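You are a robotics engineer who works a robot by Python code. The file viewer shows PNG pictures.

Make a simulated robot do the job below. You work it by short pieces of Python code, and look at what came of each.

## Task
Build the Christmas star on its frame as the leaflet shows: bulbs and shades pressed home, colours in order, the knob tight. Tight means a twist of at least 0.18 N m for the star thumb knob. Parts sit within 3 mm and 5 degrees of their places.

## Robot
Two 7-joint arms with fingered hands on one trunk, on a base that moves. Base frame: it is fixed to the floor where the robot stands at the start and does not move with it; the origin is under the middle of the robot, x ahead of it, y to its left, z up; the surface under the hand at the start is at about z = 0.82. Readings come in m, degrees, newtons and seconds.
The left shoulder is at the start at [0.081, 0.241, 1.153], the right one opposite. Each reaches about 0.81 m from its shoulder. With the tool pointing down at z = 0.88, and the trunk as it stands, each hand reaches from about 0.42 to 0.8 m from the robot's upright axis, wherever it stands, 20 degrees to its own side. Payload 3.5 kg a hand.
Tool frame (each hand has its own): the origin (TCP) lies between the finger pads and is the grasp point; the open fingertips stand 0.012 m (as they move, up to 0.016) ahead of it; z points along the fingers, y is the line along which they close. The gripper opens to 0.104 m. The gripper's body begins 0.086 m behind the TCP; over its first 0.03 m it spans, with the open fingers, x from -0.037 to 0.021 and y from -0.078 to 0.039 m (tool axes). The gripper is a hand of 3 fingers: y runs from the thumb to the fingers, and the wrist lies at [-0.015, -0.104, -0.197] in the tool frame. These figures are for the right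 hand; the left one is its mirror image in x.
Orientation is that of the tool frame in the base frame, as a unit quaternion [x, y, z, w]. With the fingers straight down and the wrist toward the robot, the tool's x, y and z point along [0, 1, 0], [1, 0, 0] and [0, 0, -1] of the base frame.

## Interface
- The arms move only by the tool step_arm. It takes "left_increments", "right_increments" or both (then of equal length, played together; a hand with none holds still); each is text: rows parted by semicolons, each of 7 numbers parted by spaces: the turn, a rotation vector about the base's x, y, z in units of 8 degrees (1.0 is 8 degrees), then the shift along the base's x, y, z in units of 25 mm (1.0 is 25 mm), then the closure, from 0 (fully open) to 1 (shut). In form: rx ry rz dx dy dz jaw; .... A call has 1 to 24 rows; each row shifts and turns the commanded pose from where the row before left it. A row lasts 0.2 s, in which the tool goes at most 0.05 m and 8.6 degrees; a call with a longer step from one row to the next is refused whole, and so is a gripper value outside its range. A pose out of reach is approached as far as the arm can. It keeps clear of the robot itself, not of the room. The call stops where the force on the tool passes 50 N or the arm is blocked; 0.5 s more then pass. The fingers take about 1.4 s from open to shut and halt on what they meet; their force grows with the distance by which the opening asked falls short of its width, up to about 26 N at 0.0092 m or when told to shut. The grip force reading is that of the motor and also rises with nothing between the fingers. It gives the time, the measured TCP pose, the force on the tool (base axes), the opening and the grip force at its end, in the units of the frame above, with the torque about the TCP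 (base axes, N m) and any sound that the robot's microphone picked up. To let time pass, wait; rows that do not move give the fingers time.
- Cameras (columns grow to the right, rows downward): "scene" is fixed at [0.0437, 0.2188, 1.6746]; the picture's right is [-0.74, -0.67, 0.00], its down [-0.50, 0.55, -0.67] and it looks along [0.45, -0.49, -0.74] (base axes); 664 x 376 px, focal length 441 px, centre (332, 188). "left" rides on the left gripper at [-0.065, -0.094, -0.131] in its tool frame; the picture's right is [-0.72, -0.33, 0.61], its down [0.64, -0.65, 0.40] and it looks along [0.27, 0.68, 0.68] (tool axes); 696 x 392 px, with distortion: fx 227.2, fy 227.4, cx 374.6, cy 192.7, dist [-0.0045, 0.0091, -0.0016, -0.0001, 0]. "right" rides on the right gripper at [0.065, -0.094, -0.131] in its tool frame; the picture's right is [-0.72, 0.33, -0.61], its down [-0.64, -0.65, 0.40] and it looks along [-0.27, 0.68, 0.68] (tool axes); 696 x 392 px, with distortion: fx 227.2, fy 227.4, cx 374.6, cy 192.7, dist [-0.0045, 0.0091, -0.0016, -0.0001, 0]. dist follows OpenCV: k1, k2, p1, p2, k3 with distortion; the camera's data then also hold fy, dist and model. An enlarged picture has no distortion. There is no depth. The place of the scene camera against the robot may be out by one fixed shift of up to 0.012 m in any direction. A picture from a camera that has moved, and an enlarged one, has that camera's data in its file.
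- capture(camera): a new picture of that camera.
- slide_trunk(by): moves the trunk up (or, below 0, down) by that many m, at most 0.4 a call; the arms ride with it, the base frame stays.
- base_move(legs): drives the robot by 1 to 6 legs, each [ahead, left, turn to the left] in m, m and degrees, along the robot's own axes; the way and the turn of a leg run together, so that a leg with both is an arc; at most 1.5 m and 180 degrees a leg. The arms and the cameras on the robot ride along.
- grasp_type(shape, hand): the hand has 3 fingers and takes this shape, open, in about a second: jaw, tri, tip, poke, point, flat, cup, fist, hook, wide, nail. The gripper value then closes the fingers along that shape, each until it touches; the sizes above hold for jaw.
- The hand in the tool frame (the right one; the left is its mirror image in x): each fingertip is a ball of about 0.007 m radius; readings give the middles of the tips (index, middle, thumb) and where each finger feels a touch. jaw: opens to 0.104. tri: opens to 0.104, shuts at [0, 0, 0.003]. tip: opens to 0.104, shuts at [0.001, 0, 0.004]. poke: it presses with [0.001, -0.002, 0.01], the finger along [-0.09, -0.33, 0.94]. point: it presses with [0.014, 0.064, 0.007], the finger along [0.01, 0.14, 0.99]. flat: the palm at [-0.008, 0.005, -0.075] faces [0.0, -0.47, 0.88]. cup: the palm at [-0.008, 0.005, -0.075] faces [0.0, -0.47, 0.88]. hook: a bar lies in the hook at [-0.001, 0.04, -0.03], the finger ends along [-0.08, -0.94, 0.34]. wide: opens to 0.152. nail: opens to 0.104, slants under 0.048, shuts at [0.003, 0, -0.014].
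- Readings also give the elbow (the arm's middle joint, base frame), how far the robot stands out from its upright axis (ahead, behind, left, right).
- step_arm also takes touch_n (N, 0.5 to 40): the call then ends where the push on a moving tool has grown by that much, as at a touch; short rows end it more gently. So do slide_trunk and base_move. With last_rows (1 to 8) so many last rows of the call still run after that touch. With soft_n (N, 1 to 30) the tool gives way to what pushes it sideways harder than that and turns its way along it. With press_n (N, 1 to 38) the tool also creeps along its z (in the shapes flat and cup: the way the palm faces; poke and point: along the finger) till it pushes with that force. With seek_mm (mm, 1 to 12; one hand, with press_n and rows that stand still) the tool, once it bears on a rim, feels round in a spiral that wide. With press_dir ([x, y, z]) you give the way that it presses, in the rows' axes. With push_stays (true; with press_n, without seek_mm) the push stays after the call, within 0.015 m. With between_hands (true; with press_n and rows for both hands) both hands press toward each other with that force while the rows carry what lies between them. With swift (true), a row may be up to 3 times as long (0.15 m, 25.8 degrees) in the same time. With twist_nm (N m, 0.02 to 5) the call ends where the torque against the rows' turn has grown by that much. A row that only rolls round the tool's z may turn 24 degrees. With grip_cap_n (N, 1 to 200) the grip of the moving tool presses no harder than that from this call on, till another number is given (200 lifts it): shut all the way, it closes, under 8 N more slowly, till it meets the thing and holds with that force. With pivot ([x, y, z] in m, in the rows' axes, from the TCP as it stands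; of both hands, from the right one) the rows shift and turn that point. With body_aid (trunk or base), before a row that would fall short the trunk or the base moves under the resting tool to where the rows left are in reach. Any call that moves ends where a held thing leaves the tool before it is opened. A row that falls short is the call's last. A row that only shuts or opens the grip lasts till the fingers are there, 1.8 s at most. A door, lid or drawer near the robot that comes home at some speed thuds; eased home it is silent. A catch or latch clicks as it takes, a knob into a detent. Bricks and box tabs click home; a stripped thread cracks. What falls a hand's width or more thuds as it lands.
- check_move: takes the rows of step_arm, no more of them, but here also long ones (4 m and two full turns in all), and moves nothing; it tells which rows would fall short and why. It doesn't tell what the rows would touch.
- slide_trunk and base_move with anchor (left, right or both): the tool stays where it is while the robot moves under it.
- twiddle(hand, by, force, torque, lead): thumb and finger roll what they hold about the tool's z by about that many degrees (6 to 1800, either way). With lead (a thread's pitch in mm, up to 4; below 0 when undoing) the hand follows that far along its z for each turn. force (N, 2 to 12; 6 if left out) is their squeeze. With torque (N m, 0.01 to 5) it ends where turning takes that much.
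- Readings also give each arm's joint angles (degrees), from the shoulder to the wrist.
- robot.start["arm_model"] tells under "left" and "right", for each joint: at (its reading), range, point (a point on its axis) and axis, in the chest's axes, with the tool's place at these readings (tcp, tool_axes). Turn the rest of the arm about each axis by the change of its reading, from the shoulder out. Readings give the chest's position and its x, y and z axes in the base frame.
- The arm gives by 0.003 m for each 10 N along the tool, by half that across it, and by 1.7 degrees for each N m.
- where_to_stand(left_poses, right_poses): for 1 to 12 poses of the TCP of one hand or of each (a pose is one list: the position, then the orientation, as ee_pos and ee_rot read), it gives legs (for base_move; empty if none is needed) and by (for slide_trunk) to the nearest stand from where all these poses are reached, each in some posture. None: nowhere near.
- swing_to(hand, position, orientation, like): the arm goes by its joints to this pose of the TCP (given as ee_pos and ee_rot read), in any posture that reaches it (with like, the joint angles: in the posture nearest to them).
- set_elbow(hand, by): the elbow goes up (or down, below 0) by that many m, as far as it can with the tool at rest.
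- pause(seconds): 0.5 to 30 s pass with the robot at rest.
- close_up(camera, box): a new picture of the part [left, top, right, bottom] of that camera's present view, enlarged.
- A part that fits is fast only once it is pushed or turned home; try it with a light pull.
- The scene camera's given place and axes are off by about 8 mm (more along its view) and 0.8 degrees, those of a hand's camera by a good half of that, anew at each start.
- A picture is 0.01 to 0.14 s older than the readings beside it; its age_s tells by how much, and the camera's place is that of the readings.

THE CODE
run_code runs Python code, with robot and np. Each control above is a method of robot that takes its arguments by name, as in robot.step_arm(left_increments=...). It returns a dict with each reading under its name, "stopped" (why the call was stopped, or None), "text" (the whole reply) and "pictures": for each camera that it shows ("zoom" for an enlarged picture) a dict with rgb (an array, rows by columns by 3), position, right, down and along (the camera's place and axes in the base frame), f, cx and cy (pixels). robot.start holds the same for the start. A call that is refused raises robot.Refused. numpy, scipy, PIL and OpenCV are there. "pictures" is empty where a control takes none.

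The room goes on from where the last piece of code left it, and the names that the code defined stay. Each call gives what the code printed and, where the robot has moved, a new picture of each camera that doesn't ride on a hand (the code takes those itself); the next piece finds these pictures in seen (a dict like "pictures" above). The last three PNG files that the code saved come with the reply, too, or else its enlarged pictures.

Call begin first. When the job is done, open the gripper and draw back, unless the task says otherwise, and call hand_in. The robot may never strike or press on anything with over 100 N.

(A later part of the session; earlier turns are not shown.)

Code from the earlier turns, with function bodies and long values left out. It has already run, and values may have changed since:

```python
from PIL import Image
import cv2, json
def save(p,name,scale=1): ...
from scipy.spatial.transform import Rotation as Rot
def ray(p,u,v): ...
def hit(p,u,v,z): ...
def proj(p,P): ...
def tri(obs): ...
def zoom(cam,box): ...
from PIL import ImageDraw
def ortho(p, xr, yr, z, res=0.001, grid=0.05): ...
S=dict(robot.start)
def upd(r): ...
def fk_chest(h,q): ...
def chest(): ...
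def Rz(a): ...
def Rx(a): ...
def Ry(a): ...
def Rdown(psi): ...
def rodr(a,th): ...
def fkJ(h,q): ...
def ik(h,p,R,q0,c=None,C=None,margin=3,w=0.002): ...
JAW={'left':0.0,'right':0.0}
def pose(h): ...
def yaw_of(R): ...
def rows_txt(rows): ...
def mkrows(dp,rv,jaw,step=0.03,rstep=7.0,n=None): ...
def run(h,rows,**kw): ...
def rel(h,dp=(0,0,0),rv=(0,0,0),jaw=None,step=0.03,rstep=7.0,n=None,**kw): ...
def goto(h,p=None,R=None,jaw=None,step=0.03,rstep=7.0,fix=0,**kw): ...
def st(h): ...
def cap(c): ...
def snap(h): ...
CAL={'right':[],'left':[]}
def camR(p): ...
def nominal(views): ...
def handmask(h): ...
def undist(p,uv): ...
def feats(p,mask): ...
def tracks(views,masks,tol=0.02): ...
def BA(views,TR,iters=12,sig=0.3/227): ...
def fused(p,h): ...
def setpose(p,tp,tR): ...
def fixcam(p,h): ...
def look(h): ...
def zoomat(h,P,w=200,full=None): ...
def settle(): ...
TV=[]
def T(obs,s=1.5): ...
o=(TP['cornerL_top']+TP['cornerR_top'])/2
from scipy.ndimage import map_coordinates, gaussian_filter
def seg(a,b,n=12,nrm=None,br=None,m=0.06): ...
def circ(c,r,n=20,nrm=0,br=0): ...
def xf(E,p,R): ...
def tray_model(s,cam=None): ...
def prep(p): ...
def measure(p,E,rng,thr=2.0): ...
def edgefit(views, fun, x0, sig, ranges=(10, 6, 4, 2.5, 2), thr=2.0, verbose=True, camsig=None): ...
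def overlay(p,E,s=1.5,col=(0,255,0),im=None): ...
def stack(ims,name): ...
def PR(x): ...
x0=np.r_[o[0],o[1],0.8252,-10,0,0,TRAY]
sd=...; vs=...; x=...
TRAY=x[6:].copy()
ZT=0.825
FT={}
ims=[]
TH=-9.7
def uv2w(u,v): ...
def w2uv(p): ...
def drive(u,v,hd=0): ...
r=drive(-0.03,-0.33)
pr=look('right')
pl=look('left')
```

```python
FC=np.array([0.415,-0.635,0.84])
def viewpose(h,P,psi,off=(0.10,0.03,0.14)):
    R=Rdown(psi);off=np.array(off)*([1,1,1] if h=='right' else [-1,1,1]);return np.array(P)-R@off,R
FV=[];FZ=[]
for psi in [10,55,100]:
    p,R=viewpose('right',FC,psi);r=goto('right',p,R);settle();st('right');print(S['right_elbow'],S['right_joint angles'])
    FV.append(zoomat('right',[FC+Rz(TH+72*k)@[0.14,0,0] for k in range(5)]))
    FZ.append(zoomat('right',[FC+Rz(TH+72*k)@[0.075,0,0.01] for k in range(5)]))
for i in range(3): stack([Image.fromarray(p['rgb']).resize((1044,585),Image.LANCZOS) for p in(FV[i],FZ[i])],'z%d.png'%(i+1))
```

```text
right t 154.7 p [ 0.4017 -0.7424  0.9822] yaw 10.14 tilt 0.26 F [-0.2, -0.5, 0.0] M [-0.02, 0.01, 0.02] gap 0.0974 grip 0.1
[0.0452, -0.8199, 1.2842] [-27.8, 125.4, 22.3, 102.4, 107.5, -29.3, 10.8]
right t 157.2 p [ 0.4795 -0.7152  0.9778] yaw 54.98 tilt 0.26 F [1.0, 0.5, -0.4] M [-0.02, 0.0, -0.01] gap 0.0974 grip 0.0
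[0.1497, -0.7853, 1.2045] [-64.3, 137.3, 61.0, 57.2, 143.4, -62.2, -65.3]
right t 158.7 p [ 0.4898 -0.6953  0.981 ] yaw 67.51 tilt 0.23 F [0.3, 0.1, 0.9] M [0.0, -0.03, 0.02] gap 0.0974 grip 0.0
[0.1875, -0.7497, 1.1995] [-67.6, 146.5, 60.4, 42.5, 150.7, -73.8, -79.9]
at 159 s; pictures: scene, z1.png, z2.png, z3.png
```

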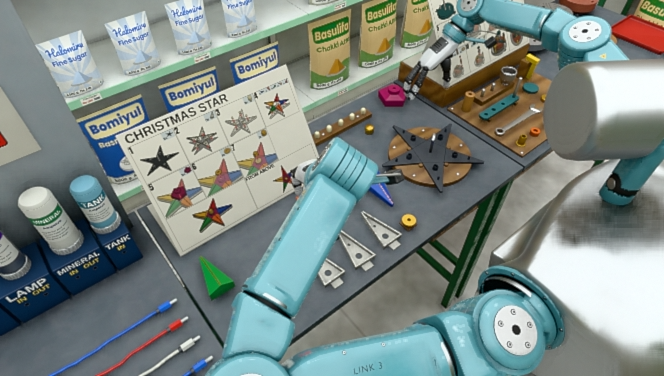

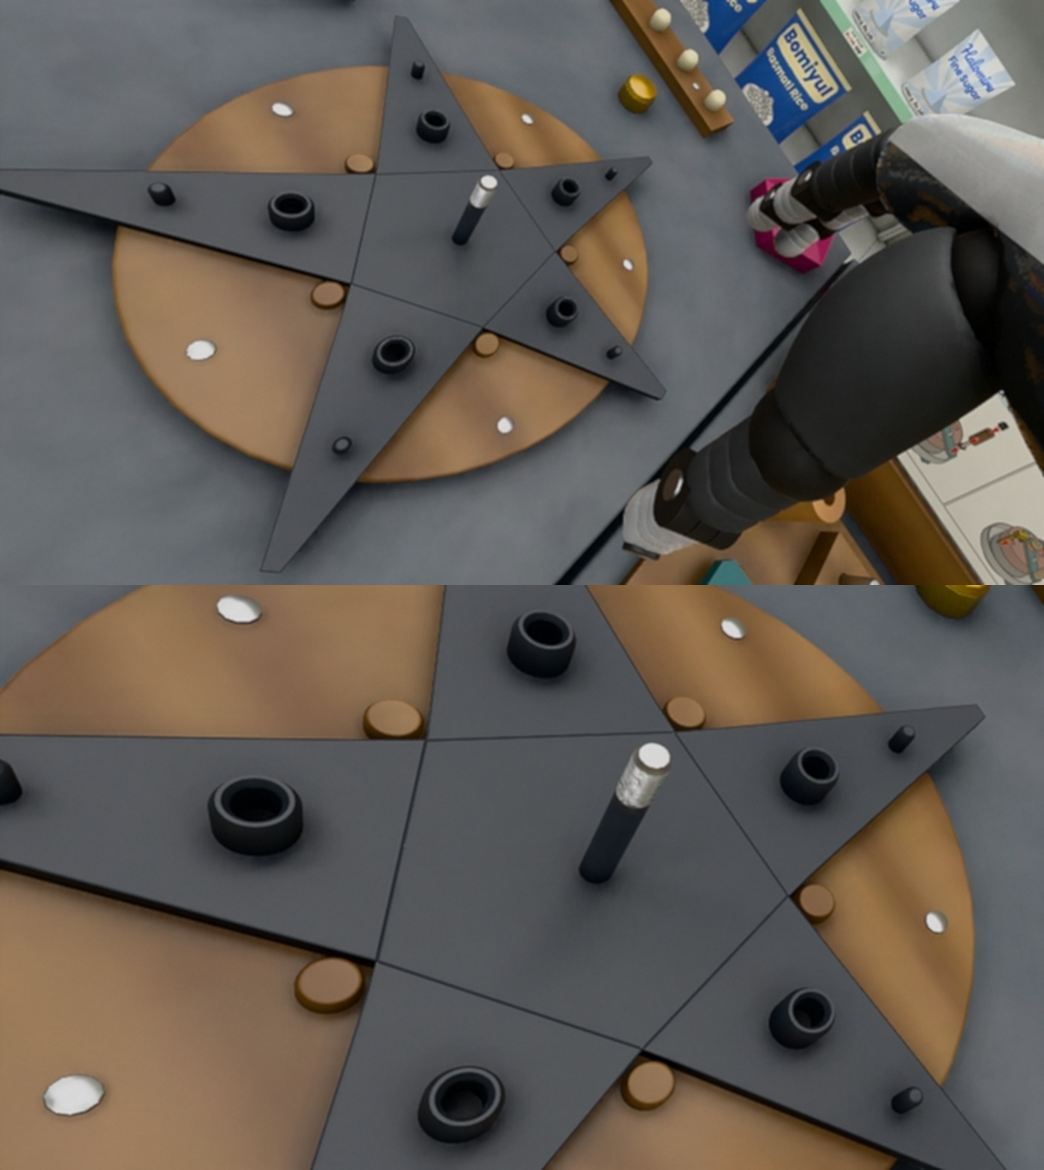

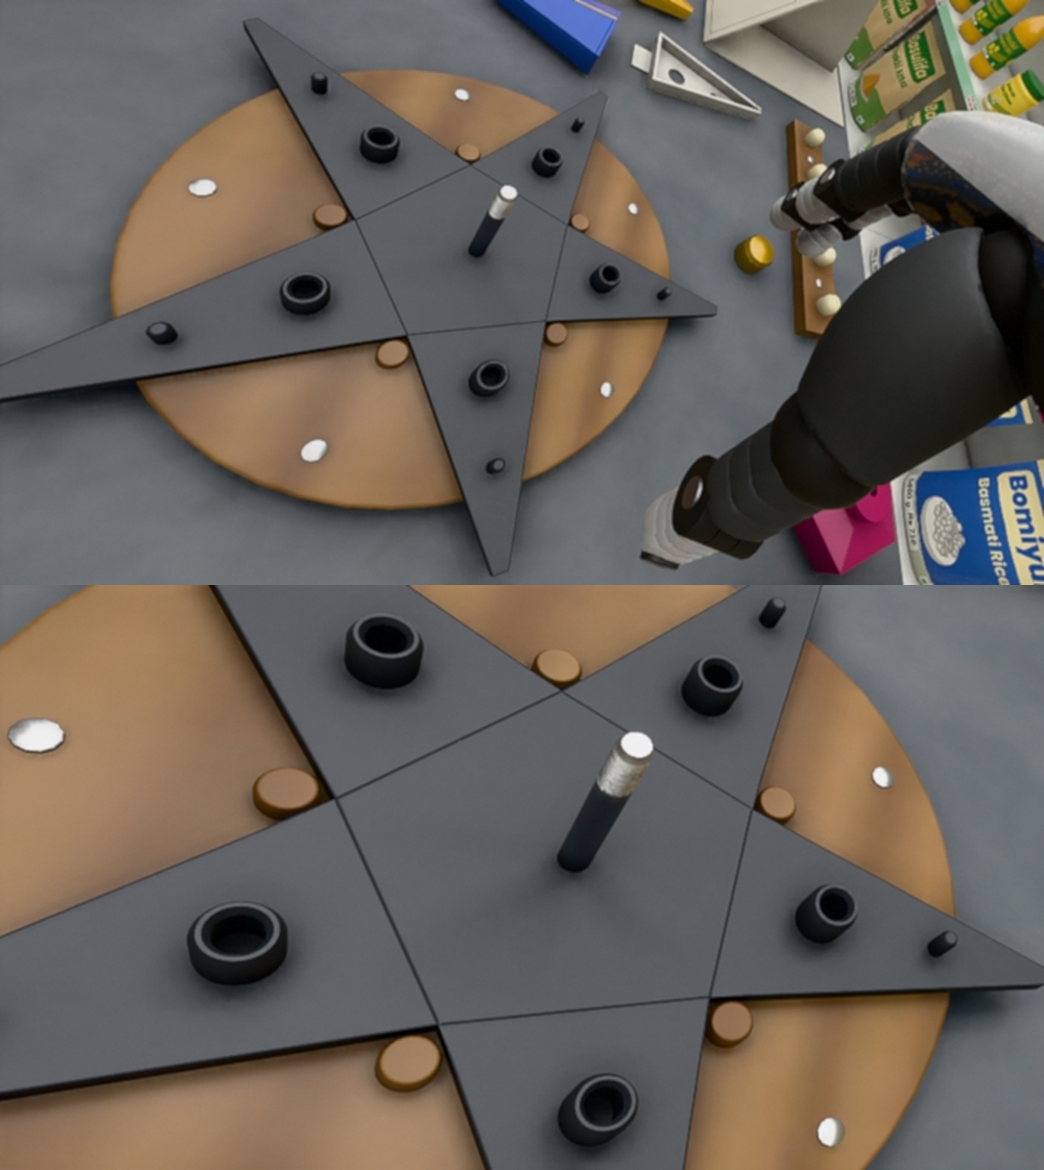

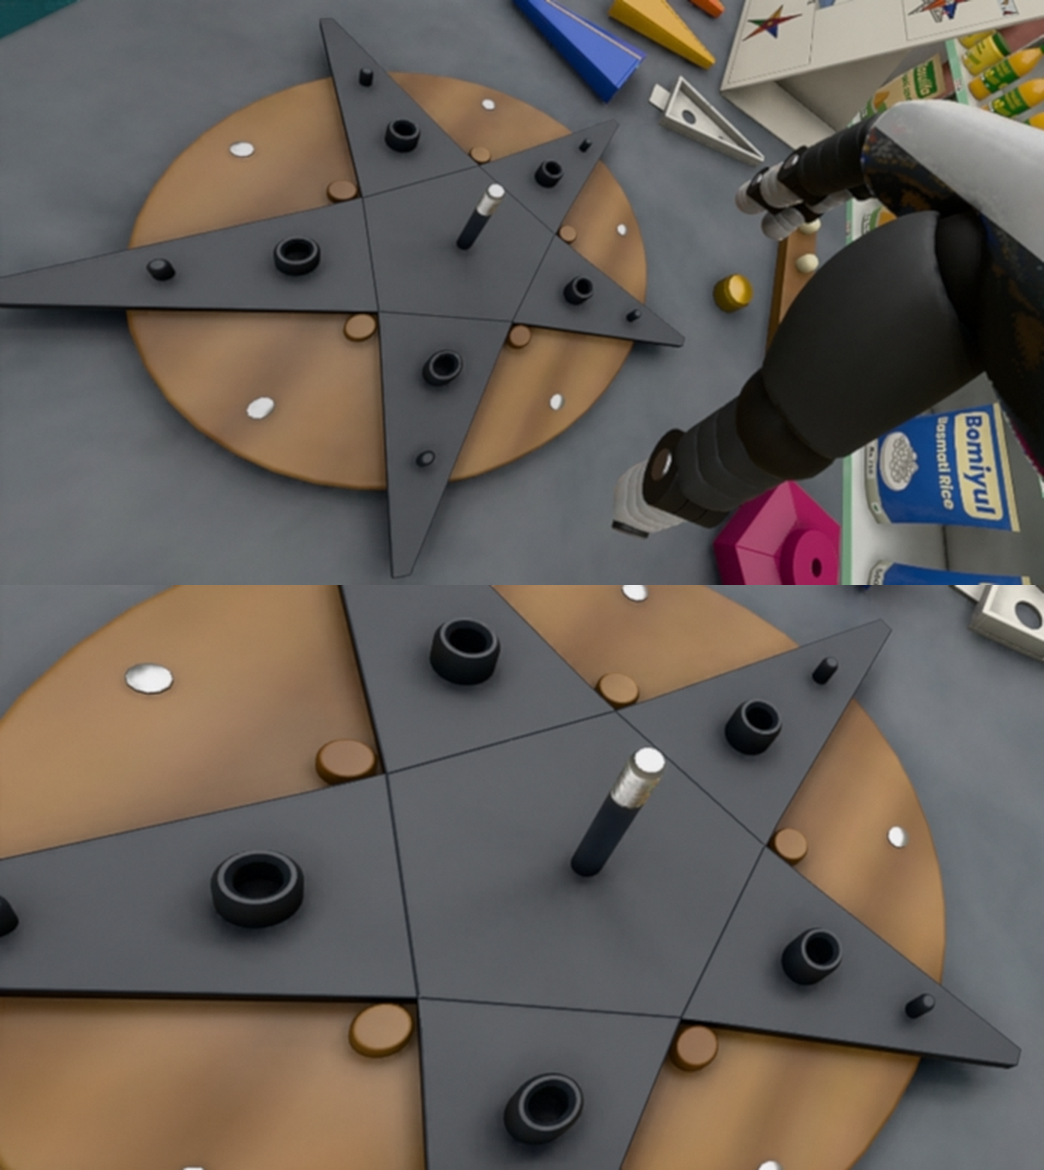

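```python
a,b,c=FZ;d=585
pts={'rodtop':[(a,653,756-d),(b,636,745-d),(c,649,761-d)],
'c36':[(a,674,731-d),(b,753,808-d),(c,765,846-d)],'c108':[(a,426,740-d),(b,562,692-d),(c,616,711-d)],'c180':[(a,377,962-d),(b,335,798-d),(c,387,773-d)],'c252':[(a,642,1048-d),(b,439,1024-d),(c,418,997-d)],'c324':[(a,789,895-d),(b,709,997-d),(c,681,1017-d)],
's0':[(a,818,765-d),(b,834,904-d),(c,820,945-d)],'s72':[(a,545,631-d),(b,717,672-d),(c,760,715-d)],'s144':[(a,256,798-d),(b,384,636-d),(c,467,638-d)],'pin0':[(a,908,732-d),(b,949,938-d),(c,927,1001-d)],
'screw':[(a,936,922-d),(b,830,1132-d)],'peg':[(a,816,901-d),(b,733,1022-d),(c,697,1046-d)]}
FP={}
for k,ob in pts.items():
    X,e=T(ob);FP[k]=X;print(k,(X*1000).round(1),round(e*1000,2))
cen=np.mean([FP[k] for k in FP if k[0]=='c'],0);print(cen)
for k,X in FP.items():
    v=X-cen;print(k,round(np.hypot(*v[:2])*1000,1),round(np.degrees(np.arctan2(v[1],v[0])),1),round(v[2]*1000,1))
print(r['text'][:300])
for pos,psi in [((0.42,-0.6,1.0),20),((0.42,-0.6,0.86),20),((0.42,-0.6,0.86),80),((0.42,-0.6,0.86),-40)]:
    q,e,P=ik('right',pos,Rdown(psi),[60,40,-60,110,35,-80,50]);print(q.round(0),e,P[3])
```

```text
rodtop [ 415.7 -633.6  903.2] 0.71
c36 [ 461.2 -611.   837.8] 0.74
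c108 [ 408.6 -583.8  838. ] 0.69
c180 [ 366.  -625.6  839. ] 0.45
c252 [ 392.5 -678.2  837.9] 0.77
c324 [ 450.8 -669.9  839. ] 0.76
s0 [ 479.8 -645.2  853.4] 0.75
s72 [ 445.5 -575.5  852.5] 0.53
s144 [ 369.  -586.9  852.4] 1.37
pin0 [ 518.7 -651.3  848.6] 0.61
screw [ 486.3 -705.6  832.3] 0.52
peg [ 457.8 -675.9  835.9] 0.55
[ 0.41580185 -0.63371758  0.83834139]
rodtop 0.1 123.3 64.8
c36 50.7 26.6 -0.5
c108 50.4 98.2 -0.4
c180 50.4 170.8 0.6
c252 50.2 -117.7 -0.5
c324 50.3 -46.0 0.7
s0 65.0 -10.2 15.1
s72 65.3 63.0 14.2
s144 66.2 135.0 14.0
pin0 104.4 -9.7 10.3
screw 100.7 -45.5 -6.0
peg 59.5 -45.1 -2.5
t: 158.2
left_ee_pos: [0.3687, -0.1353, 1.0803]
left_ee_rot: [0.818, 0.575, -0.001, 0.001]
left_wrist_force: [-0.6, 0.3, 0.0]
left_moment: [-0.02, 0.0, 0.02]
left_finger_gap: 0.1035
left_grasp_force: 0.1
left_shape: jaw
left_fingertips: [[-0.0065, 0.0583, 0.0027], [0.0109, 0.0588, 0.0041], [0.0, -0.
[ 87.  53. -65. 108.  72. -72.  24.] 4.8105715702952674e-05 [ 0.1154678  -0.81617661  1.1201671 ]
[ 68.  52. -67. 106.  57. -58.  24.] 2.0952884165482014e-06 [ 0.09712439 -0.8094742   1.0535311 ]
[ 74.  41. -65.  75. 102. -74. -64.] 5.305319230963462e-06 [ 0.1458862  -0.77588256  1.05816918]
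[ 82.  39. -86. 108.  38. -93.  99.] 6.283421464237815e-05 [ 0.16324213 -0.76783268  1.07929585]
at 159 s; pictures: none, as the robot has not moved
```

```python
def cyl(c,r,z0,z1,cam,n=4,br=0):
    d=np.array([cam[0]-c[0],cam[1]-c[1]]);D=np.linalg.norm(d);d/=D;a=np.arccos(min(0.999,r/D));E=[]
    for g in(1,-1):
        e=np.array([d[0]*np.cos(a)-g*d[1]*np.sin(a),d[1]*np.cos(a)+g*d[0]*np.sin(a),0])
        E.append(seg(np.r_[c[:2],z0]+r*e,np.r_[c[:2],z1]+r*e,n,None,br*e,m=0.15))
    return np.vstack(E)
def frame_model(s,cam,arms=range(5),sock=None,rod=True,outline=True):
    ap,Rt,wt,xs,ro,ri,hs,xp,rp,hp,rr,hr=s;hw=ap*np.tan(np.radians(36));E=[]
    for k in range(5):
        R=Rz(72*k);c=R.T@cam;e=[]
        if k in arms:
            for g in(1,-1): e.append(seg([ap,g*hw,0],[Rt,g*wt,0],14,m=0.1))
            e.append(seg([Rt,wt,0],[Rt,-wt,0],2,m=0.25))
            e.append(cyl([xp,0],rp,0,hp-0.001,c,3,1))
        if k in (arms if sock is None else sock):
            e.append(circ([xs,0,hs],ri,16,0,1));e.append(cyl([xs,0],ro,0.003,hs-0.001,c,4,1))
        if e:E.append(xf(np.vstack(e),np.zeros(3),R))
    if rod:
        E.append(cyl([0,0],rr,0,hr-0.022,cam,8,1));E.append(circ([0,0,hr],rr-0.0008,10,0,-1))
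    return np.vstack(E)
def frame_edges(x,p,s=None,**kw):
    P,R=PR(x);return xf(frame_model(FRAME if s is None else s,R.T@(p['position']-P),**kw),P,R)
FRAME=np.array([40.8,149,3,65.3,7,4.8,14.5,102.6,2.5,10.5,4,64.8])/1000
x0=np.r_[cen,-9.7,0,0,FRAME]
x,sd,vs=edgefit(FV+FZ,lambda x,p:frame_edges(x,p,x[6:]),x0,[.002,.002,.002,2,0,0]+[.001]*12,ranges=(5,4,3,2,2),camsig=(0.0004,0.06))
print(x[:6].round(4),(x[6:]*1000).round(2),(sd[6:]*1000).round(2))
stack([overlay(p,frame_edges(x,p,x[6:])) for p in (vs[1],vs[4])],'z1.png')
FX=x[:6].copy();FRAME=x[6:].copy()
def quat(R): return Rot.from_matrix(R).as_quat().tolist()
def swing(h,p,R,like=None):
    kw={} if like is None else {'like':[float(v) for v in like]}
    r=upd(robot.swing_to(hand=h,position=[float(v) for v in p],orientation=quat(R),**kw));print('swing',r['stopped'],S[h+'_joint angles'],S[h+'_elbow']);return r
goto('right',[0.42,-0.62,1.08],Rdown(20))
q,e,P=ik('right',[0.42,-0.58,1.08],Rdown(20),[60,40,-60,110,35,-80,50]);print(q,e,S['right_joint angles'])
```

```text
edges 1730 of 1730 inl 1683 med 0.22
[ 0.416  -0.6339  0.8386 -9.5799  0.      0.    ] [ 40.69 147.31   3.04  66.58   7.49   5.16  12.85 104.89   2.93  10.5
   3.88  65.14] [0.12 0.42 0.05 0.19 0.03 0.02 0.08 0.3  0.03 1.   0.03 0.22]
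[ 95.80169268  46.62557055 -60.30485104 105.10628167  77.26146617
 -83.5300279   26.14825839] 2.446929955903129e-05 [-24.9, 137.4, 36.7, 102.8, 118.6, -38.6, 11.1]
at 163 s; pictures: scene, z1.png
```

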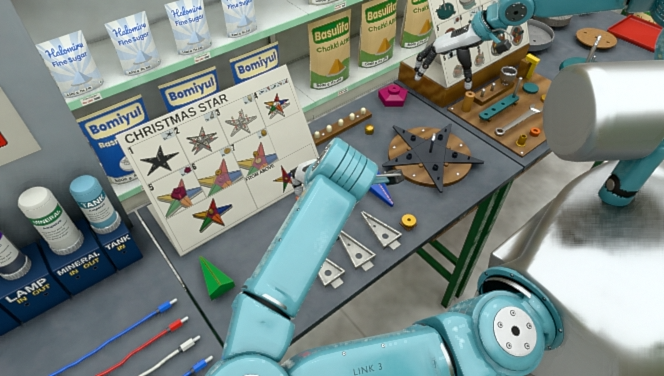

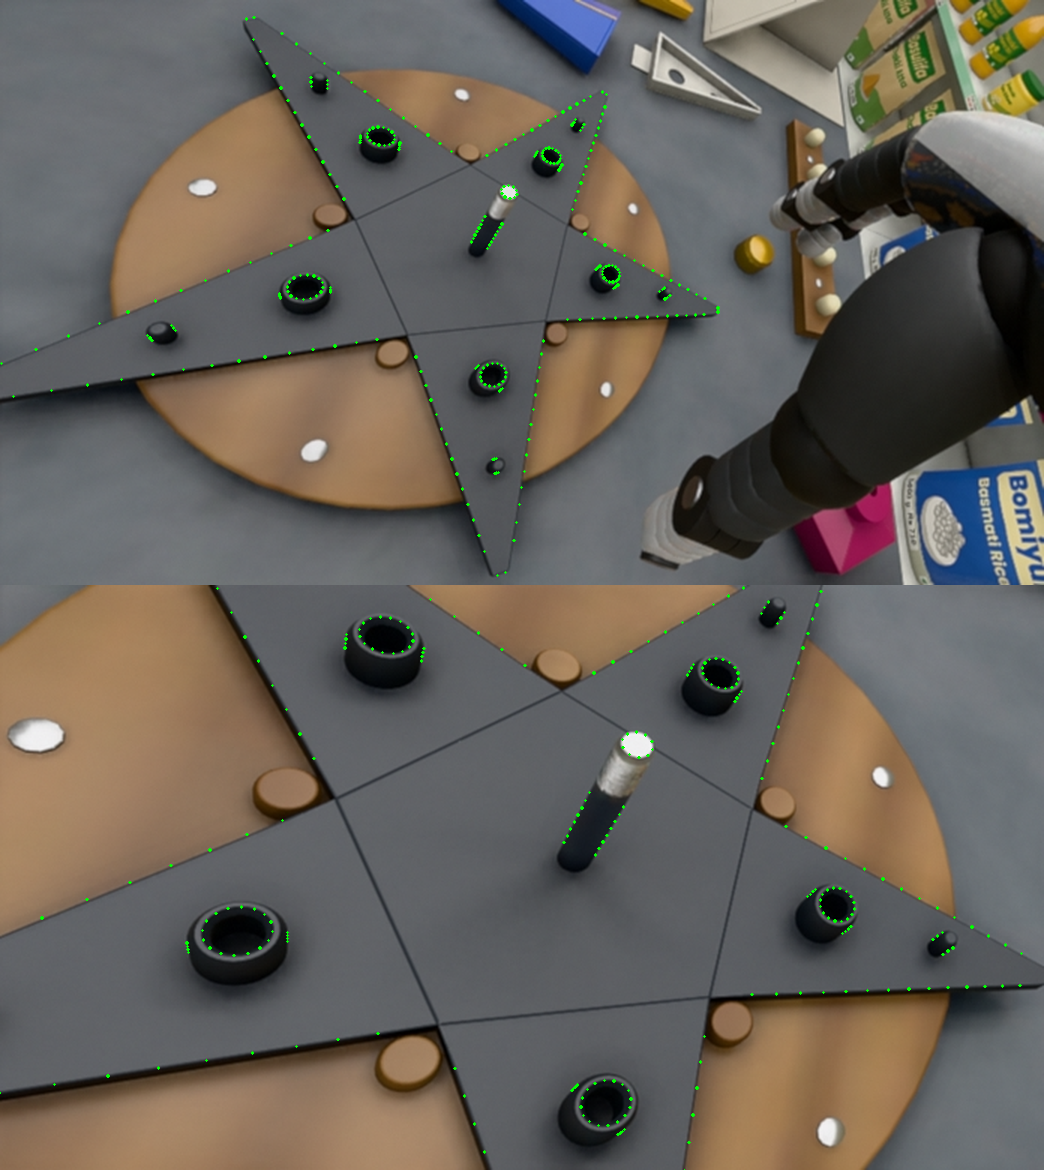

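```python
goto('right',[0.42,-0.55,1.0],Rdown(20));print(S['right_joint angles'],S['right_elbow'])
r=upd(robot.set_elbow(hand='right',by=-0.2));print(r['text'][-900:]);print(S['right_joint angles'],S['right_elbow'])
```

```text
[-43.9, 139.4, 51.3, 110.1, 86.6, -38.8, 42.1] [0.1277, -0.7719, 1.2865]
, 0.0588, 0.0041], [0.0, -0.0583, 0.0023]]
left_joint angles: [124.2, 72.4, -85.8, 135.9, 84.8, -81.7, 55.2]
left_elbow: [0.1851, 0.1718, 1.2024]
right_ee_pos: [0.4211, -0.5497, 1.0021]
right_ee_rot: [0.572, 0.82, 0.0, 0.001]
right_wrist_force: [-0.3, 0.0, -0.1]
right_moment: [0.04, -0.02, -0.01]
right_finger_gap: 0.0974
right_grasp_force: 0.0
right_shape: tri
right_fingertips: [[0.0085, 0.0582, 0.003], [-0.0077, 0.0589, 0.0043], [0.0004, -0.0586, 0.0007]]
right_joint angles: [-64.4, 132.2, 79.2, 110.3, 78.1, -56.7, 38.6]
right_elbow: [0.1343, -0.7983, 1.2054]
right hand out of reach, approached as far as the arm can: row 1
trunk travel left (down, up): [-0.251, 0.503]
robot x, y, heading: [-0.0867, -0.3103, -9.4]
stands out: [0.614, 0.24, 0.582, 0.512]
chest position: [-0.0261, -0.3213, 1.1537]
chest axes: [[0.9717, -0.1628, -0.171], [0.1652, 0.9863, -0.0001], [0.1686, -0.0282, 0.9853]]
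[-64.4, 132.2, 79.2, 110.3, 78.1, -56.7, 38.6] [0.1343, -0.7983, 1.2054]
at 167 s; pictures: scene
```

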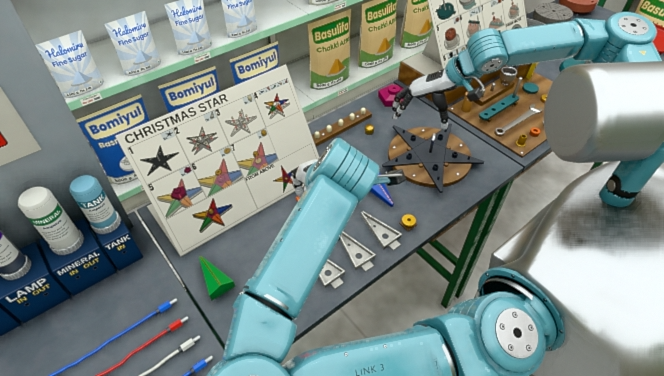

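```python
goto('right',[0.36,-0.62,1.08],Rdown(20));q0=np.array(S['right_joint angles']);print(q0)
q,e,P=ik('right',[0.36,-0.62,1.08],Rdown(20),[60,40,-60,110,35,-80,50]);print(q.round(0),e)
c,C=chest()
for t in np.linspace(0,1,9):
    p,R,P,J=fkJ('right',q0+(q-q0)*t);print((c+C@p).round(3),(c+C@P[3]).round(2),(c+C@P[5]).round(2))
```

```text
[-43.3 117.   71.  117.3  95.1 -61.5  26.5]
[ 99.  62. -63. 117.  85. -80.  26.] 6.930850866258487e-05
[ 0.359 -0.619  1.08 ] [ 0.05 -0.84  1.24] [ 0.27 -0.67  1.28]
[ 0.343 -0.695  1.094] [-0.   -0.85  1.24] [ 0.24 -0.72  1.29]
[ 0.321 -0.748  1.095] [-0.05 -0.86  1.23] [ 0.21 -0.76  1.29]
[ 0.305 -0.774  1.085] [-0.07 -0.86  1.2 ] [ 0.19 -0.79  1.28]
[ 0.303 -0.772  1.069] [-0.07 -0.86  1.16] [ 0.19 -0.8   1.26]
[ 0.315 -0.746  1.058] [-0.05 -0.86  1.13] [ 0.2  -0.8   1.24]
[ 0.333 -0.704  1.057] [-0.01 -0.86  1.12] [ 0.23 -0.77  1.24]
[ 0.35  -0.658  1.065] [ 0.04 -0.85  1.13] [ 0.25 -0.72  1.26]
[ 0.36 -0.62  1.08] [ 0.08 -0.84  1.16] [ 0.27 -0.67  1.28]
at 171 s; pictures: scene
```

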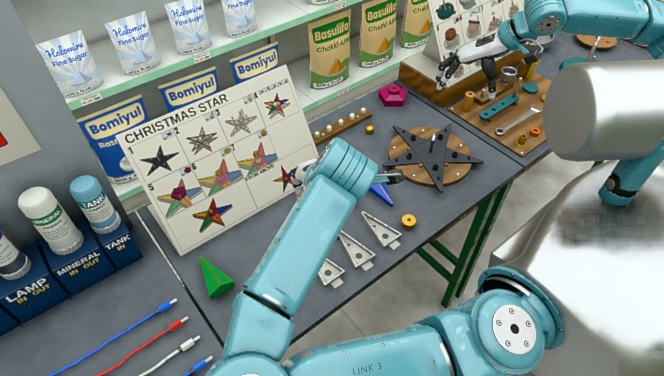

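```python
swing('right',[0.36,-0.62,1.08],Rdown(20),like=q)
goto('left',[0.36,0.05,1.08],Rdown(-20))
def hand_occ(h):
    # capsules of the hand in the tool frame -> occlusion test
    tips=np.array(S[h+'_fingertips']);m=np.array([1,1,1] if h=='right' else [-1,1,1])
    th=tips[2];caps=[(th,np.array([0.002,(th[1]-0.052)/2-0.006,-0.026])*m,0.0105),(np.array([0.002,(th[1]-0.052)/2-0.006,-0.026])*m,np.array([0.0,-0.04,-0.06])*m,0.013),(np.array([0.0,-0.042,-0.055])*m,np.array([0.0,-0.025,-0.095])*m,0.02),(np.array([0,-0.03,-0.12]),np.array([0,0.02,-0.085]),0.032)]
    for t in tips[:2]:
        if t[2]>-0.03:
            k=np.array([t[0]*1.2,0.032+0.55*t[1],-0.035]);caps+=[(t,k,0.0105),(k,np.array([t[0]*1.3,0.03,-0.085]),0.012)]
    return caps
def with_occ(p,caps=None):
    if caps is None: caps=hand_occ(p['hand'])
    tp,tR=p['T'];H,W=p['rgb'].shape[:2];mask=np.zeros((H,W),np.uint8)
    for a,b,r in caps:
        for t in np.linspace(0,1,14):
            c=tp+tR@(a+(b-a)*t);d=c-p['position'];D=np.linalg.norm(d);d/=D;e1=np.cross(d,[0.3,0.5,0.8]);e1/=np.linalg.norm(e1);e2=np.cross(d,e1)
            an=np.linspace(0,2*np.pi,16,endpoint=False)[:,None];ring=c+r*(np.cos(an)*e1+np.sin(an)*e2)
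            if ((ring-p['position'])@p['along']).min()<0.01: continue
            cv2.fillConvexPoly(mask,np.clip(proj(p,ring),-5000,5000).astype(np.int32),1)
    p['mask']=mask
    p['occ']=lambda P,uv,mask=mask,H=H,W=W:mask[np.clip(uv[:,1],0,H-1).astype(int),np.clip(uv[:,0],0,W-1).astype(int)]>0
    return p
def score(p,E):
    im=prep(p)
    if '_g' not in p:
        gx=cv2.Sobel(im,-1,1,0)/8;gy=cv2.Sobel(im,-1,0,1)/8;p['_g']=(gaussian_filter(gx,(1,1,0)),gaussian_filter(gy,(1,1,0)))
    gx,gy=p['_g'];P=E[:,:3];uv=proj(p,P);t=proj(p,P+E[:,3:6]*1e-4)-uv;t/=np.linalg.norm(t,axis=1)[:,None]+1e-12;n=np.c_[-t[:,1],t[:,0]]
    H,W=im.shape[:2];vis=(uv[:,0]>1)&(uv[:,0]<W-2)&(uv[:,1]>1)&(uv[:,1]<H-2)&((np.abs(E[:,6:9]).sum(1)==0)|(((p['position']-P)*E[:,6:9]).sum(1)>0))
    if 'occ' in p: vis&=~p['occ'](P,uv)
    i=np.clip(np.round(uv[:,1]),0,H-1).astype(int);j=np.clip(np.round(uv[:,0]),0,W-1).astype(int)
    g=gx[i,j]*n[:,:1]+gy[i,j]*n[:,1:];pol=np.sign(((proj(p,P+E[:,9:12]*1e-4)-uv)*n).sum(1))
    m=np.where(pol!=0,np.maximum(g.mean(1)*pol,0),np.sqrt((g**2).mean(1)))
    return (np.sqrt(m)*vis).sum()
def coarse(views,fun,x0,sig,n=600,rounds=4,seed=0):
    rs=np.random.RandomState(seed);sig=np.array(sig,float);x0=np.array(x0,float)
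    f=lambda x:sum(score(p,fun(x,p)) for p in views)
    pop=[(f(x0),x0)]
    for k in range(rounds):
        cen=[x for s,x in pop[:(1 if k==0 else 6)]]
        for i in range(n if k==0 else n//2):
            x=cen[i%len(cen)]+rs.randn(len(x0))*sig*0.4**k;pop.append((f(x),x))
        pop.sort(key=lambda a:-a[0]);pop=pop[:20]
    return pop[0][1]
TE=tray_model(TRAY)
def tray_fun(x,p): return xf(TE,*PR(x))
def find_tray(h,x0):
    P,R=PR(x0);v=with_occ(zoomat(h,[P+R@a for a in np.array([[-.02,0,0],[0,.032,0.01],[0,-.032,0.01],[.112,0,0.01]])]))
    x=coarse([v],tray_fun,x0,[.003,.003,0,1.5,0,0])
    x,sd,_=edgefit([v],tray_fun,x,[.002,.002,0.0003,2,0,0],ranges=(4,3,2))
    return x,v
def showmask(p,im,s=1.5):
    cs,_=cv2.findContours(p['mask'],cv2.RETR_EXTERNAL,cv2.CHAIN_APPROX_SIMPLE);d=ImageDraw.Draw(im)
    for c in cs: d.line([tuple(q) for q in (c[:,0]*s).tolist()],fill=(255,0,0))
    return im
T4=np.array([0.320,-0.330,ZT,-9.7,0,0])
P,R=PR(T4);G=P+R@[0.035,0,0]
r=goto('right',G+[0,0,0.14],Rdown(80.3));st('right');print(S['right_joint angles'],S['right_elbow'])
r=goto('right',G+[0,-0.03,0.09],Rdown(80.3));settle();st('right');print(S['right_joint angles'],S['right_elbow'])
T4,v=find_tray('right',T4);print(T4.round(4))
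showmask(v,overlay(v,tray_fun(T4,v))).save('z1.png')
f=with_occ(look('right'));showmask(f,overlay(f,tray_fun(T4,f))).save('z2.png')
```

```text
swing None [94.1, 60.6, -58.1, 116.9, 83.7, -82.1, 25.8] [0.0785, -0.8382, 1.1572]
right t 182.0 p [ 0.3564 -0.3333  0.9645] yaw 80.60 tilt 0.11 F [0.2, 0.7, 0.5] M [-0.01, -0.01, 0.01] gap 0.0974 grip 0.1
[86.4, 18.6, -72.1, 99.6, 87.4, -69.0, -13.0] [0.2275, -0.6795, 1.0942]
right t 183.5 p [ 0.3539 -0.3654  0.9143] yaw 80.13 tilt 0.11 F [0.3, -0.6, -0.5] M [-0.03, -0.01, 0.0] gap 0.0974 grip 0.1
[80.3, 24.5, -73.7, 102.3, 84.5, -65.6, -17.2] [0.2044, -0.7065, 1.0654]
edges 175 of 175 inl 175 med 0.08
[ 0.3171 -0.3315  0.8244 -9.5195  0.      0.    ]
at 185 s; pictures: scene, z1.png, z2.png
```

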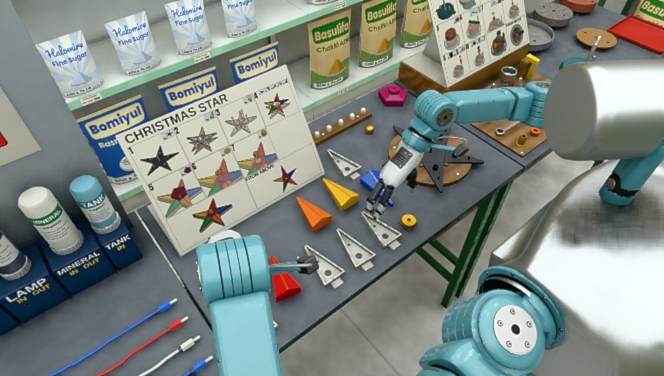

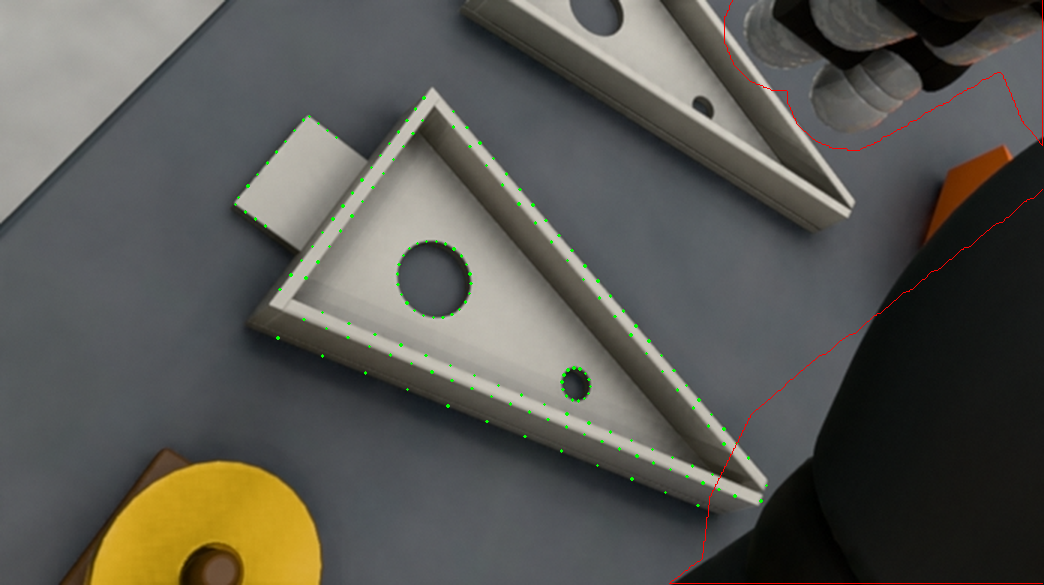

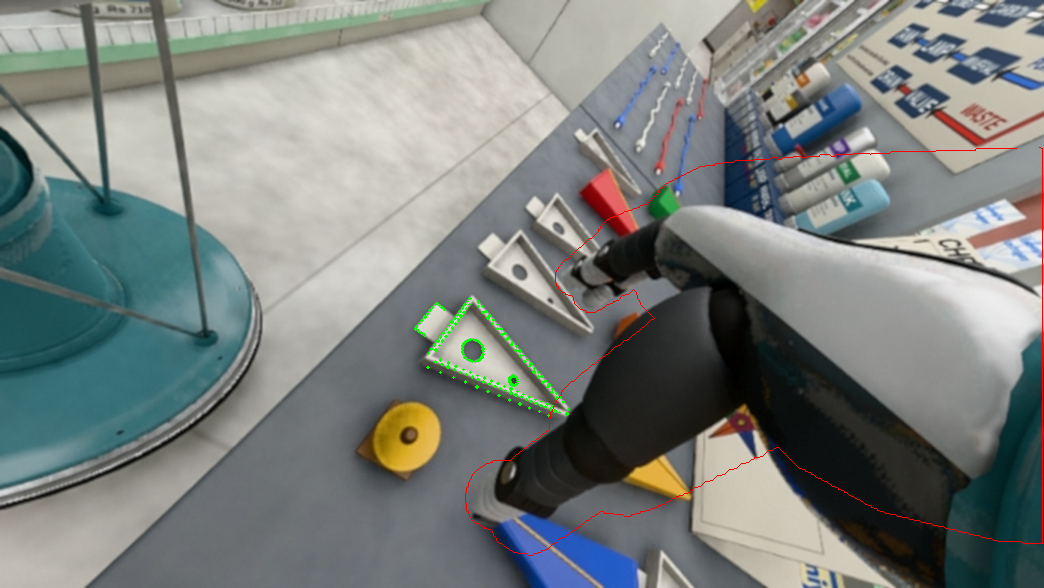

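```python
P,R=PR(T4);G=P+R@[0.038,0,0]
goto('right',[G[0],G[1],0.875],Rdown(T4[3]+90),jaw=0.48,fix=1);rel('right',n=3);st('right')
goto('right',[G[0],G[1],0.846],Rdown(T4[3]+90),step=0.008,touch_n=4);st('right')
r=rel('right',(0,0,-0.014),step=0.001,touch_n=1.5);st('right');print(r['text'][-700:])
f=with_occ(look('right'));v=with_occ(zoomat('right',[G],w=260));stack([overlay(v,tray_fun(T4,v))],'z1.png')
```

```text
right t 189.0 p [ 0.3544 -0.3381  0.8759] yaw 80.48 tilt 0.00 F [0.1, 0.5, -0.1] M [0.03, 0.03, 0.03] gap 0.054 grip 0.1
right t 190.6 p [ 0.3551 -0.3384  0.8469] yaw 80.48 tilt 0.00 F [-0.4, -0.1, 0.6] M [-0.03, 0.01, 0.05] gap 0.054 grip 0.1
right t 193.8 p [ 0.3565 -0.3382  0.8331] yaw 80.48 tilt 0.00 F [-0.1, 0.1, 0.6] M [0.02, -0.03, -0.01] gap 0.054 grip 0.0
e_rot: [0.083, 0.997, 0.0, 0.0]
right_wrist_force: [-0.1, 0.1, 0.6]
right_moment: [0.02, -0.03, -0.01]
right_finger_gap: 0.054
right_grasp_force: 0.0
right_shape: tri
right_fingertips: [[0.0076, 0.0336, 0.0042], [-0.0086, 0.0339, 0.0038], [0.0004, -0.035, 0.0022]]
right_joint angles: [73.6, 19.8, -79.9, 95.2, 77.9, -57.6, -20.8]
right_elbow: [0.2022, -0.6779, 1.0285]
right joints allow a turn about the tool's z of: [110.0, -110.0]
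trunk travel left (down, up): [-0.251, 0.503]
robot x, y, heading: [-0.0865, -0.3104, -9.4]
stands out: [0.501, 0.24, 0.602, 0.379]
chest position: [-0.0255, -0.3223, 1.1564]
chest axes: [[0.9719, -0.1628, -0.1703], [0.1652, 0.9863, 0.0], [0.1679, -0.0282, 0.9854]]
at 194 s; pictures: scene, z1.png
```

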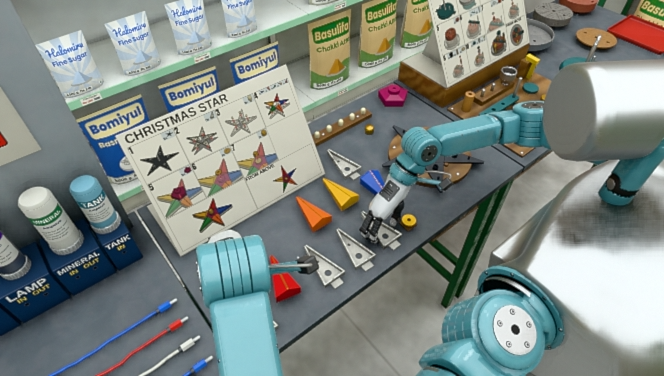

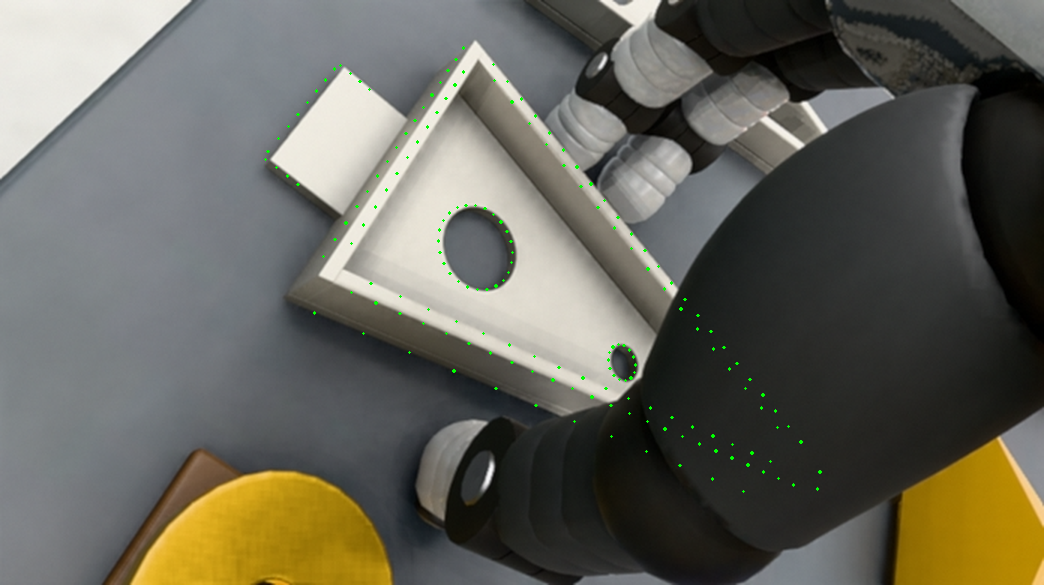

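```python
r=rel('right',(0,0,-0.006),step=0.0005,touch_n=1.5);st('right');print(r['text'][:900])
settle();st('right');print([k for k in S if 'touch' in k or 'feel' in k])
```

```text
STOP stopped in row 2 (right hand): the force on the tool changed by as much as was asked; the commanded pose now lies on the row's line, as far along as the tool got
right t 194.7 p [ 0.3566 -0.3381  0.8331] yaw 80.48 tilt 0.00 F [-0.5, -0.1, 1.1] M [0.04, 0.0, -0.02] gap 0.0542 grip 0.2
t: 194.7
left_ee_pos: [0.3599, 0.0498, 1.0811]
left_ee_rot: [0.818, 0.575, -0.002, 0.0]
left_wrist_force: [0.1, -0.2, -0.6]
left_moment: [0.0, 0.0, -0.03]
left_finger_gap: 0.1035
left_grasp_force: 0.0
left_shape: jaw
left_fingertips: [[-0.0065, 0.0583, 0.0027], [0.0109, 0.0588, 0.0041], [0.0, -0.0583, 0.0023]]
left_joint angles: [121.7, 102.0, -81.3, 123.7, 95.4, -81.5, 13.0]
left_elbow: [0.0519, 0.2151, 1.144]
right_ee_pos: [0.3566, -0.3381, 0.8331]
right_ee_rot: [0.083, 0.997, 0.0, 0.0]
right_wrist_force: [-0.5, -0.1, 1.1]
right_moment: [0.04, 0.0, -0.02]
right_finger_gap: 0.0542
right_grasp_force: 0.2
right_shape: tri
right_fingertips: [[0.0076, 0.0336, 0.0042], [-0.0086, 0.0339, 0.0038], [0.0004, -0.035, 0.0022]]
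right_touch: [[0.0123, 0.0367, 0.0125], -, -]
right_joint angles: [73.5, 19.8, -79.9, 95.2, 77.9, -57.6, -20.8]
right_elbow: [0.2022, -0.6779, 1.0285]
right joints allow a t
right t 195.2 p [ 0.3566 -0.338   0.8331] yaw 80.48 tilt 0.00 F [0.1, 0.1, -0.5] M [0.01, 0.01, -0.02] gap 0.0542 grip 0.0
['right_touch']
at 195 s; pictures: scene
```

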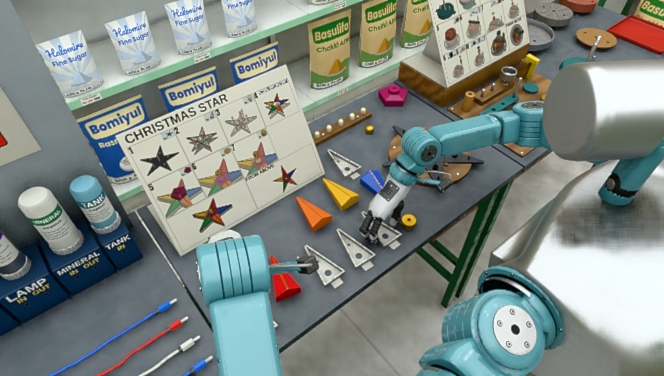

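```python
def upd(r):
    for k in [k for k in S if k.endswith('_touch') or 'sound' in k]: del S[k]
    for k,v in r.items():
        if k!='pictures': S[k]=v
    return r
r=goto('left',[0.42,-0.12,0.95],Rdown(-45));st('left');print(S['left_joint angles'],S['left_elbow'])
settle()
pp,RR=pose('right');tips=pp+np.array(S['right_fingertips'])@RR.T
vl=zoomat('left',tips,w=130);vr=zoomat('right',tips,w=130)
def balls(v,im,tips,r=0.007):
    d=ImageDraw.Draw(im)
    for c in tips:
        dd=c-v['position'];dd/=np.linalg.norm(dd);e1=np.cross(dd,[0.3,0.5,0.8]);e1/=np.linalg.norm(e1);e2=np.cross(dd,e1);an=np.linspace(0,2*np.pi,24)[:,None]
        d.line([tuple(q) for q in ((proj(v,c+r*(np.cos(an)*e1+np.sin(an)*e2))+0.5)*1.5).tolist()],fill=(255,0,0))
    return im
stack([balls(v,overlay(v,tray_fun(T4,v)),tips) for v in(vl,vr)],'z1.png')
```

```text
left t 197.3 p [ 0.4175 -0.1186  0.9503] yaw -44.97 tilt 0.16 F [-0.3, 0.5, 0.1] M [0.01, -0.02, 0.01] gap 0.1035 grip 0.0
[102.9, 77.4, -94.9, 123.7, 81.1, -51.8, 14.0] [0.1735, 0.1785, 1.1567]
at 198 s; pictures: scene, z1.png
```

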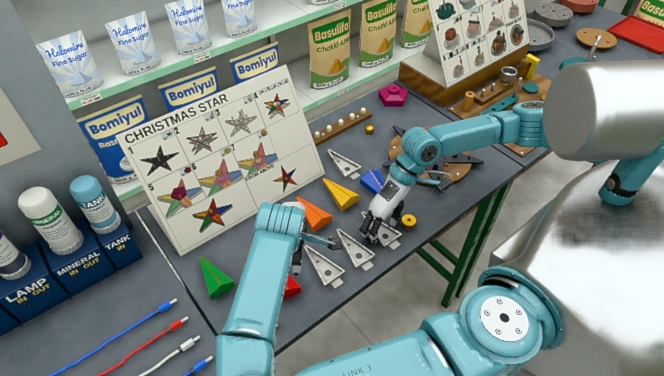

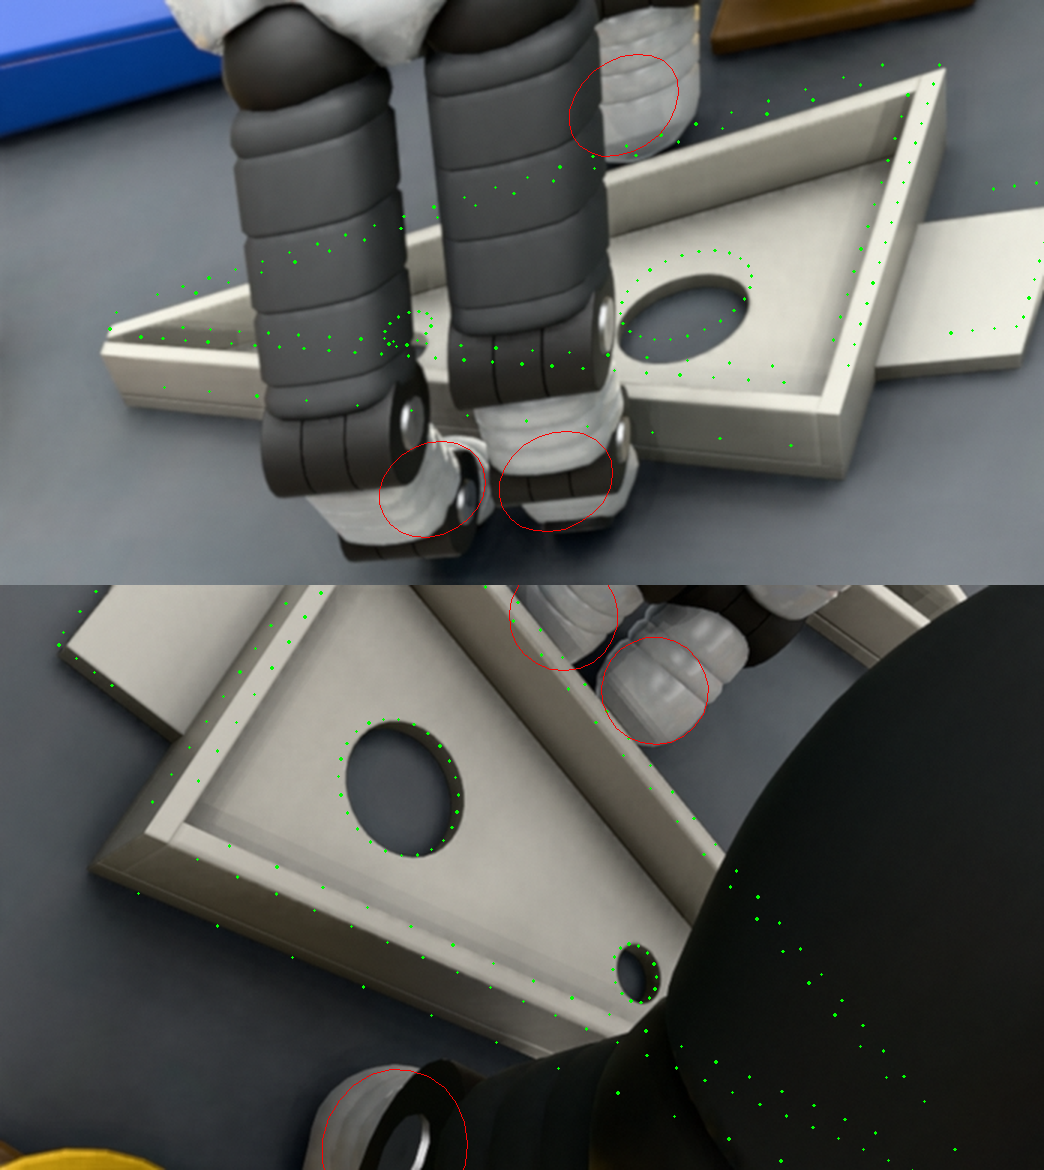

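```python
T4V=[with_occ(vr),vl]
vl['occ']=lambda P,uv:(uv[:,0]>160)&(uv[:,0]<420)
x0=np.r_[T4[0],T4[1]+0.002,0.822,T4[3],0,0,1.02]
def scaled(E,s):
    E=E.copy();E[:,:3]*=s;return E
fun=lambda x,p:xf(scaled(TE,x[6]),*PR(x))
x0=coarse(T4V,fun,x0,[.001,.001,.001,.3,0,0,.006],n=1000)
x,sd,vs=edgefit(T4V,fun,x0,[.003,.003,.003,1,0,0,.02],ranges=(8,5,3,2),camsig=(0.0004,0.06));print(x.round(4),sd.round(4))
stack([overlay(p,fun(x,p)) for p in vs],'z1.png')
# calibration views against all trays
CV=[]
for h in CAL:
    for p in CAL[h]:
        q=fixcam(p,h);mk=handmask(h);q['occ']=lambda P,uv,mk=mk:mk[np.clip(uv[:,1],0,391).astype(int),np.clip(uv[:,0],0,695).astype(int)]==0;CV.append(q)
TRS={}
for n,(a,b) in {1:(0.374,0.018),2:(0.3526,-0.165),3:(0.331,-0.243),4:(0.317,-0.331),5:(0.527,-0.442)}.items():
    x0=coarse(CV[::3],fun,np.r_[a,b,0.822,-9.6,0,0,1.02],[.002,.002,.001,.5,0,0,.005],n=200,rounds=3)
    x,sd,_=edgefit(CV,fun,x0,[.003,.003,.003,1,0,0,.02],ranges=(2,1.5,1.5));TRS[n]=x;print(n,x.round(4),sd.round(4))
```

```text
edges 148 of 176 inl 137 med 0.16
[ 0.3171 -0.3299  0.822  -9.6314  0.      0.      1.0193] [0.0003 0.0003 0.0005 0.0648 0.     0.     0.002 ]
edges 3824 of 3985 inl 3306 med 0.46
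1 [  0.3743   0.0215   0.8209 -13.861    0.       0.       1.0213] [0.     0.     0.     0.0338 0.     0.     0.0006]
edges 3491 of 3792 inl 2851 med 0.52
2 [ 0.3531 -0.164   0.8213 -9.7459  0.      0.      1.0173] [0.     0.     0.     0.0342 0.     0.     0.0006]
edges 2793 of 3043 inl 2329 med 0.46
3 [  0.3309  -0.2428   0.821  -13.0793   0.       0.       1.0145] [0.     0.     0.0001 0.0313 0.     0.     0.0006]
edges 1341 of 1487 inl 1059 med 0.50
4 [ 0.3191 -0.3291  0.8216 -9.6343  0.      0.      1.0128] [0.     0.0001 0.0001 0.0505 0.     0.     0.001 ]
edges 2220 of 2687 inl 1638 med 0.63
5 [ 0.5298 -0.4392  0.8222 -9.6753  0.      0.      1.0227] [0.0001 0.0001 0.0001 0.0836 0.     0.     0.0018]
at 198 s; pictures: z1.png
```

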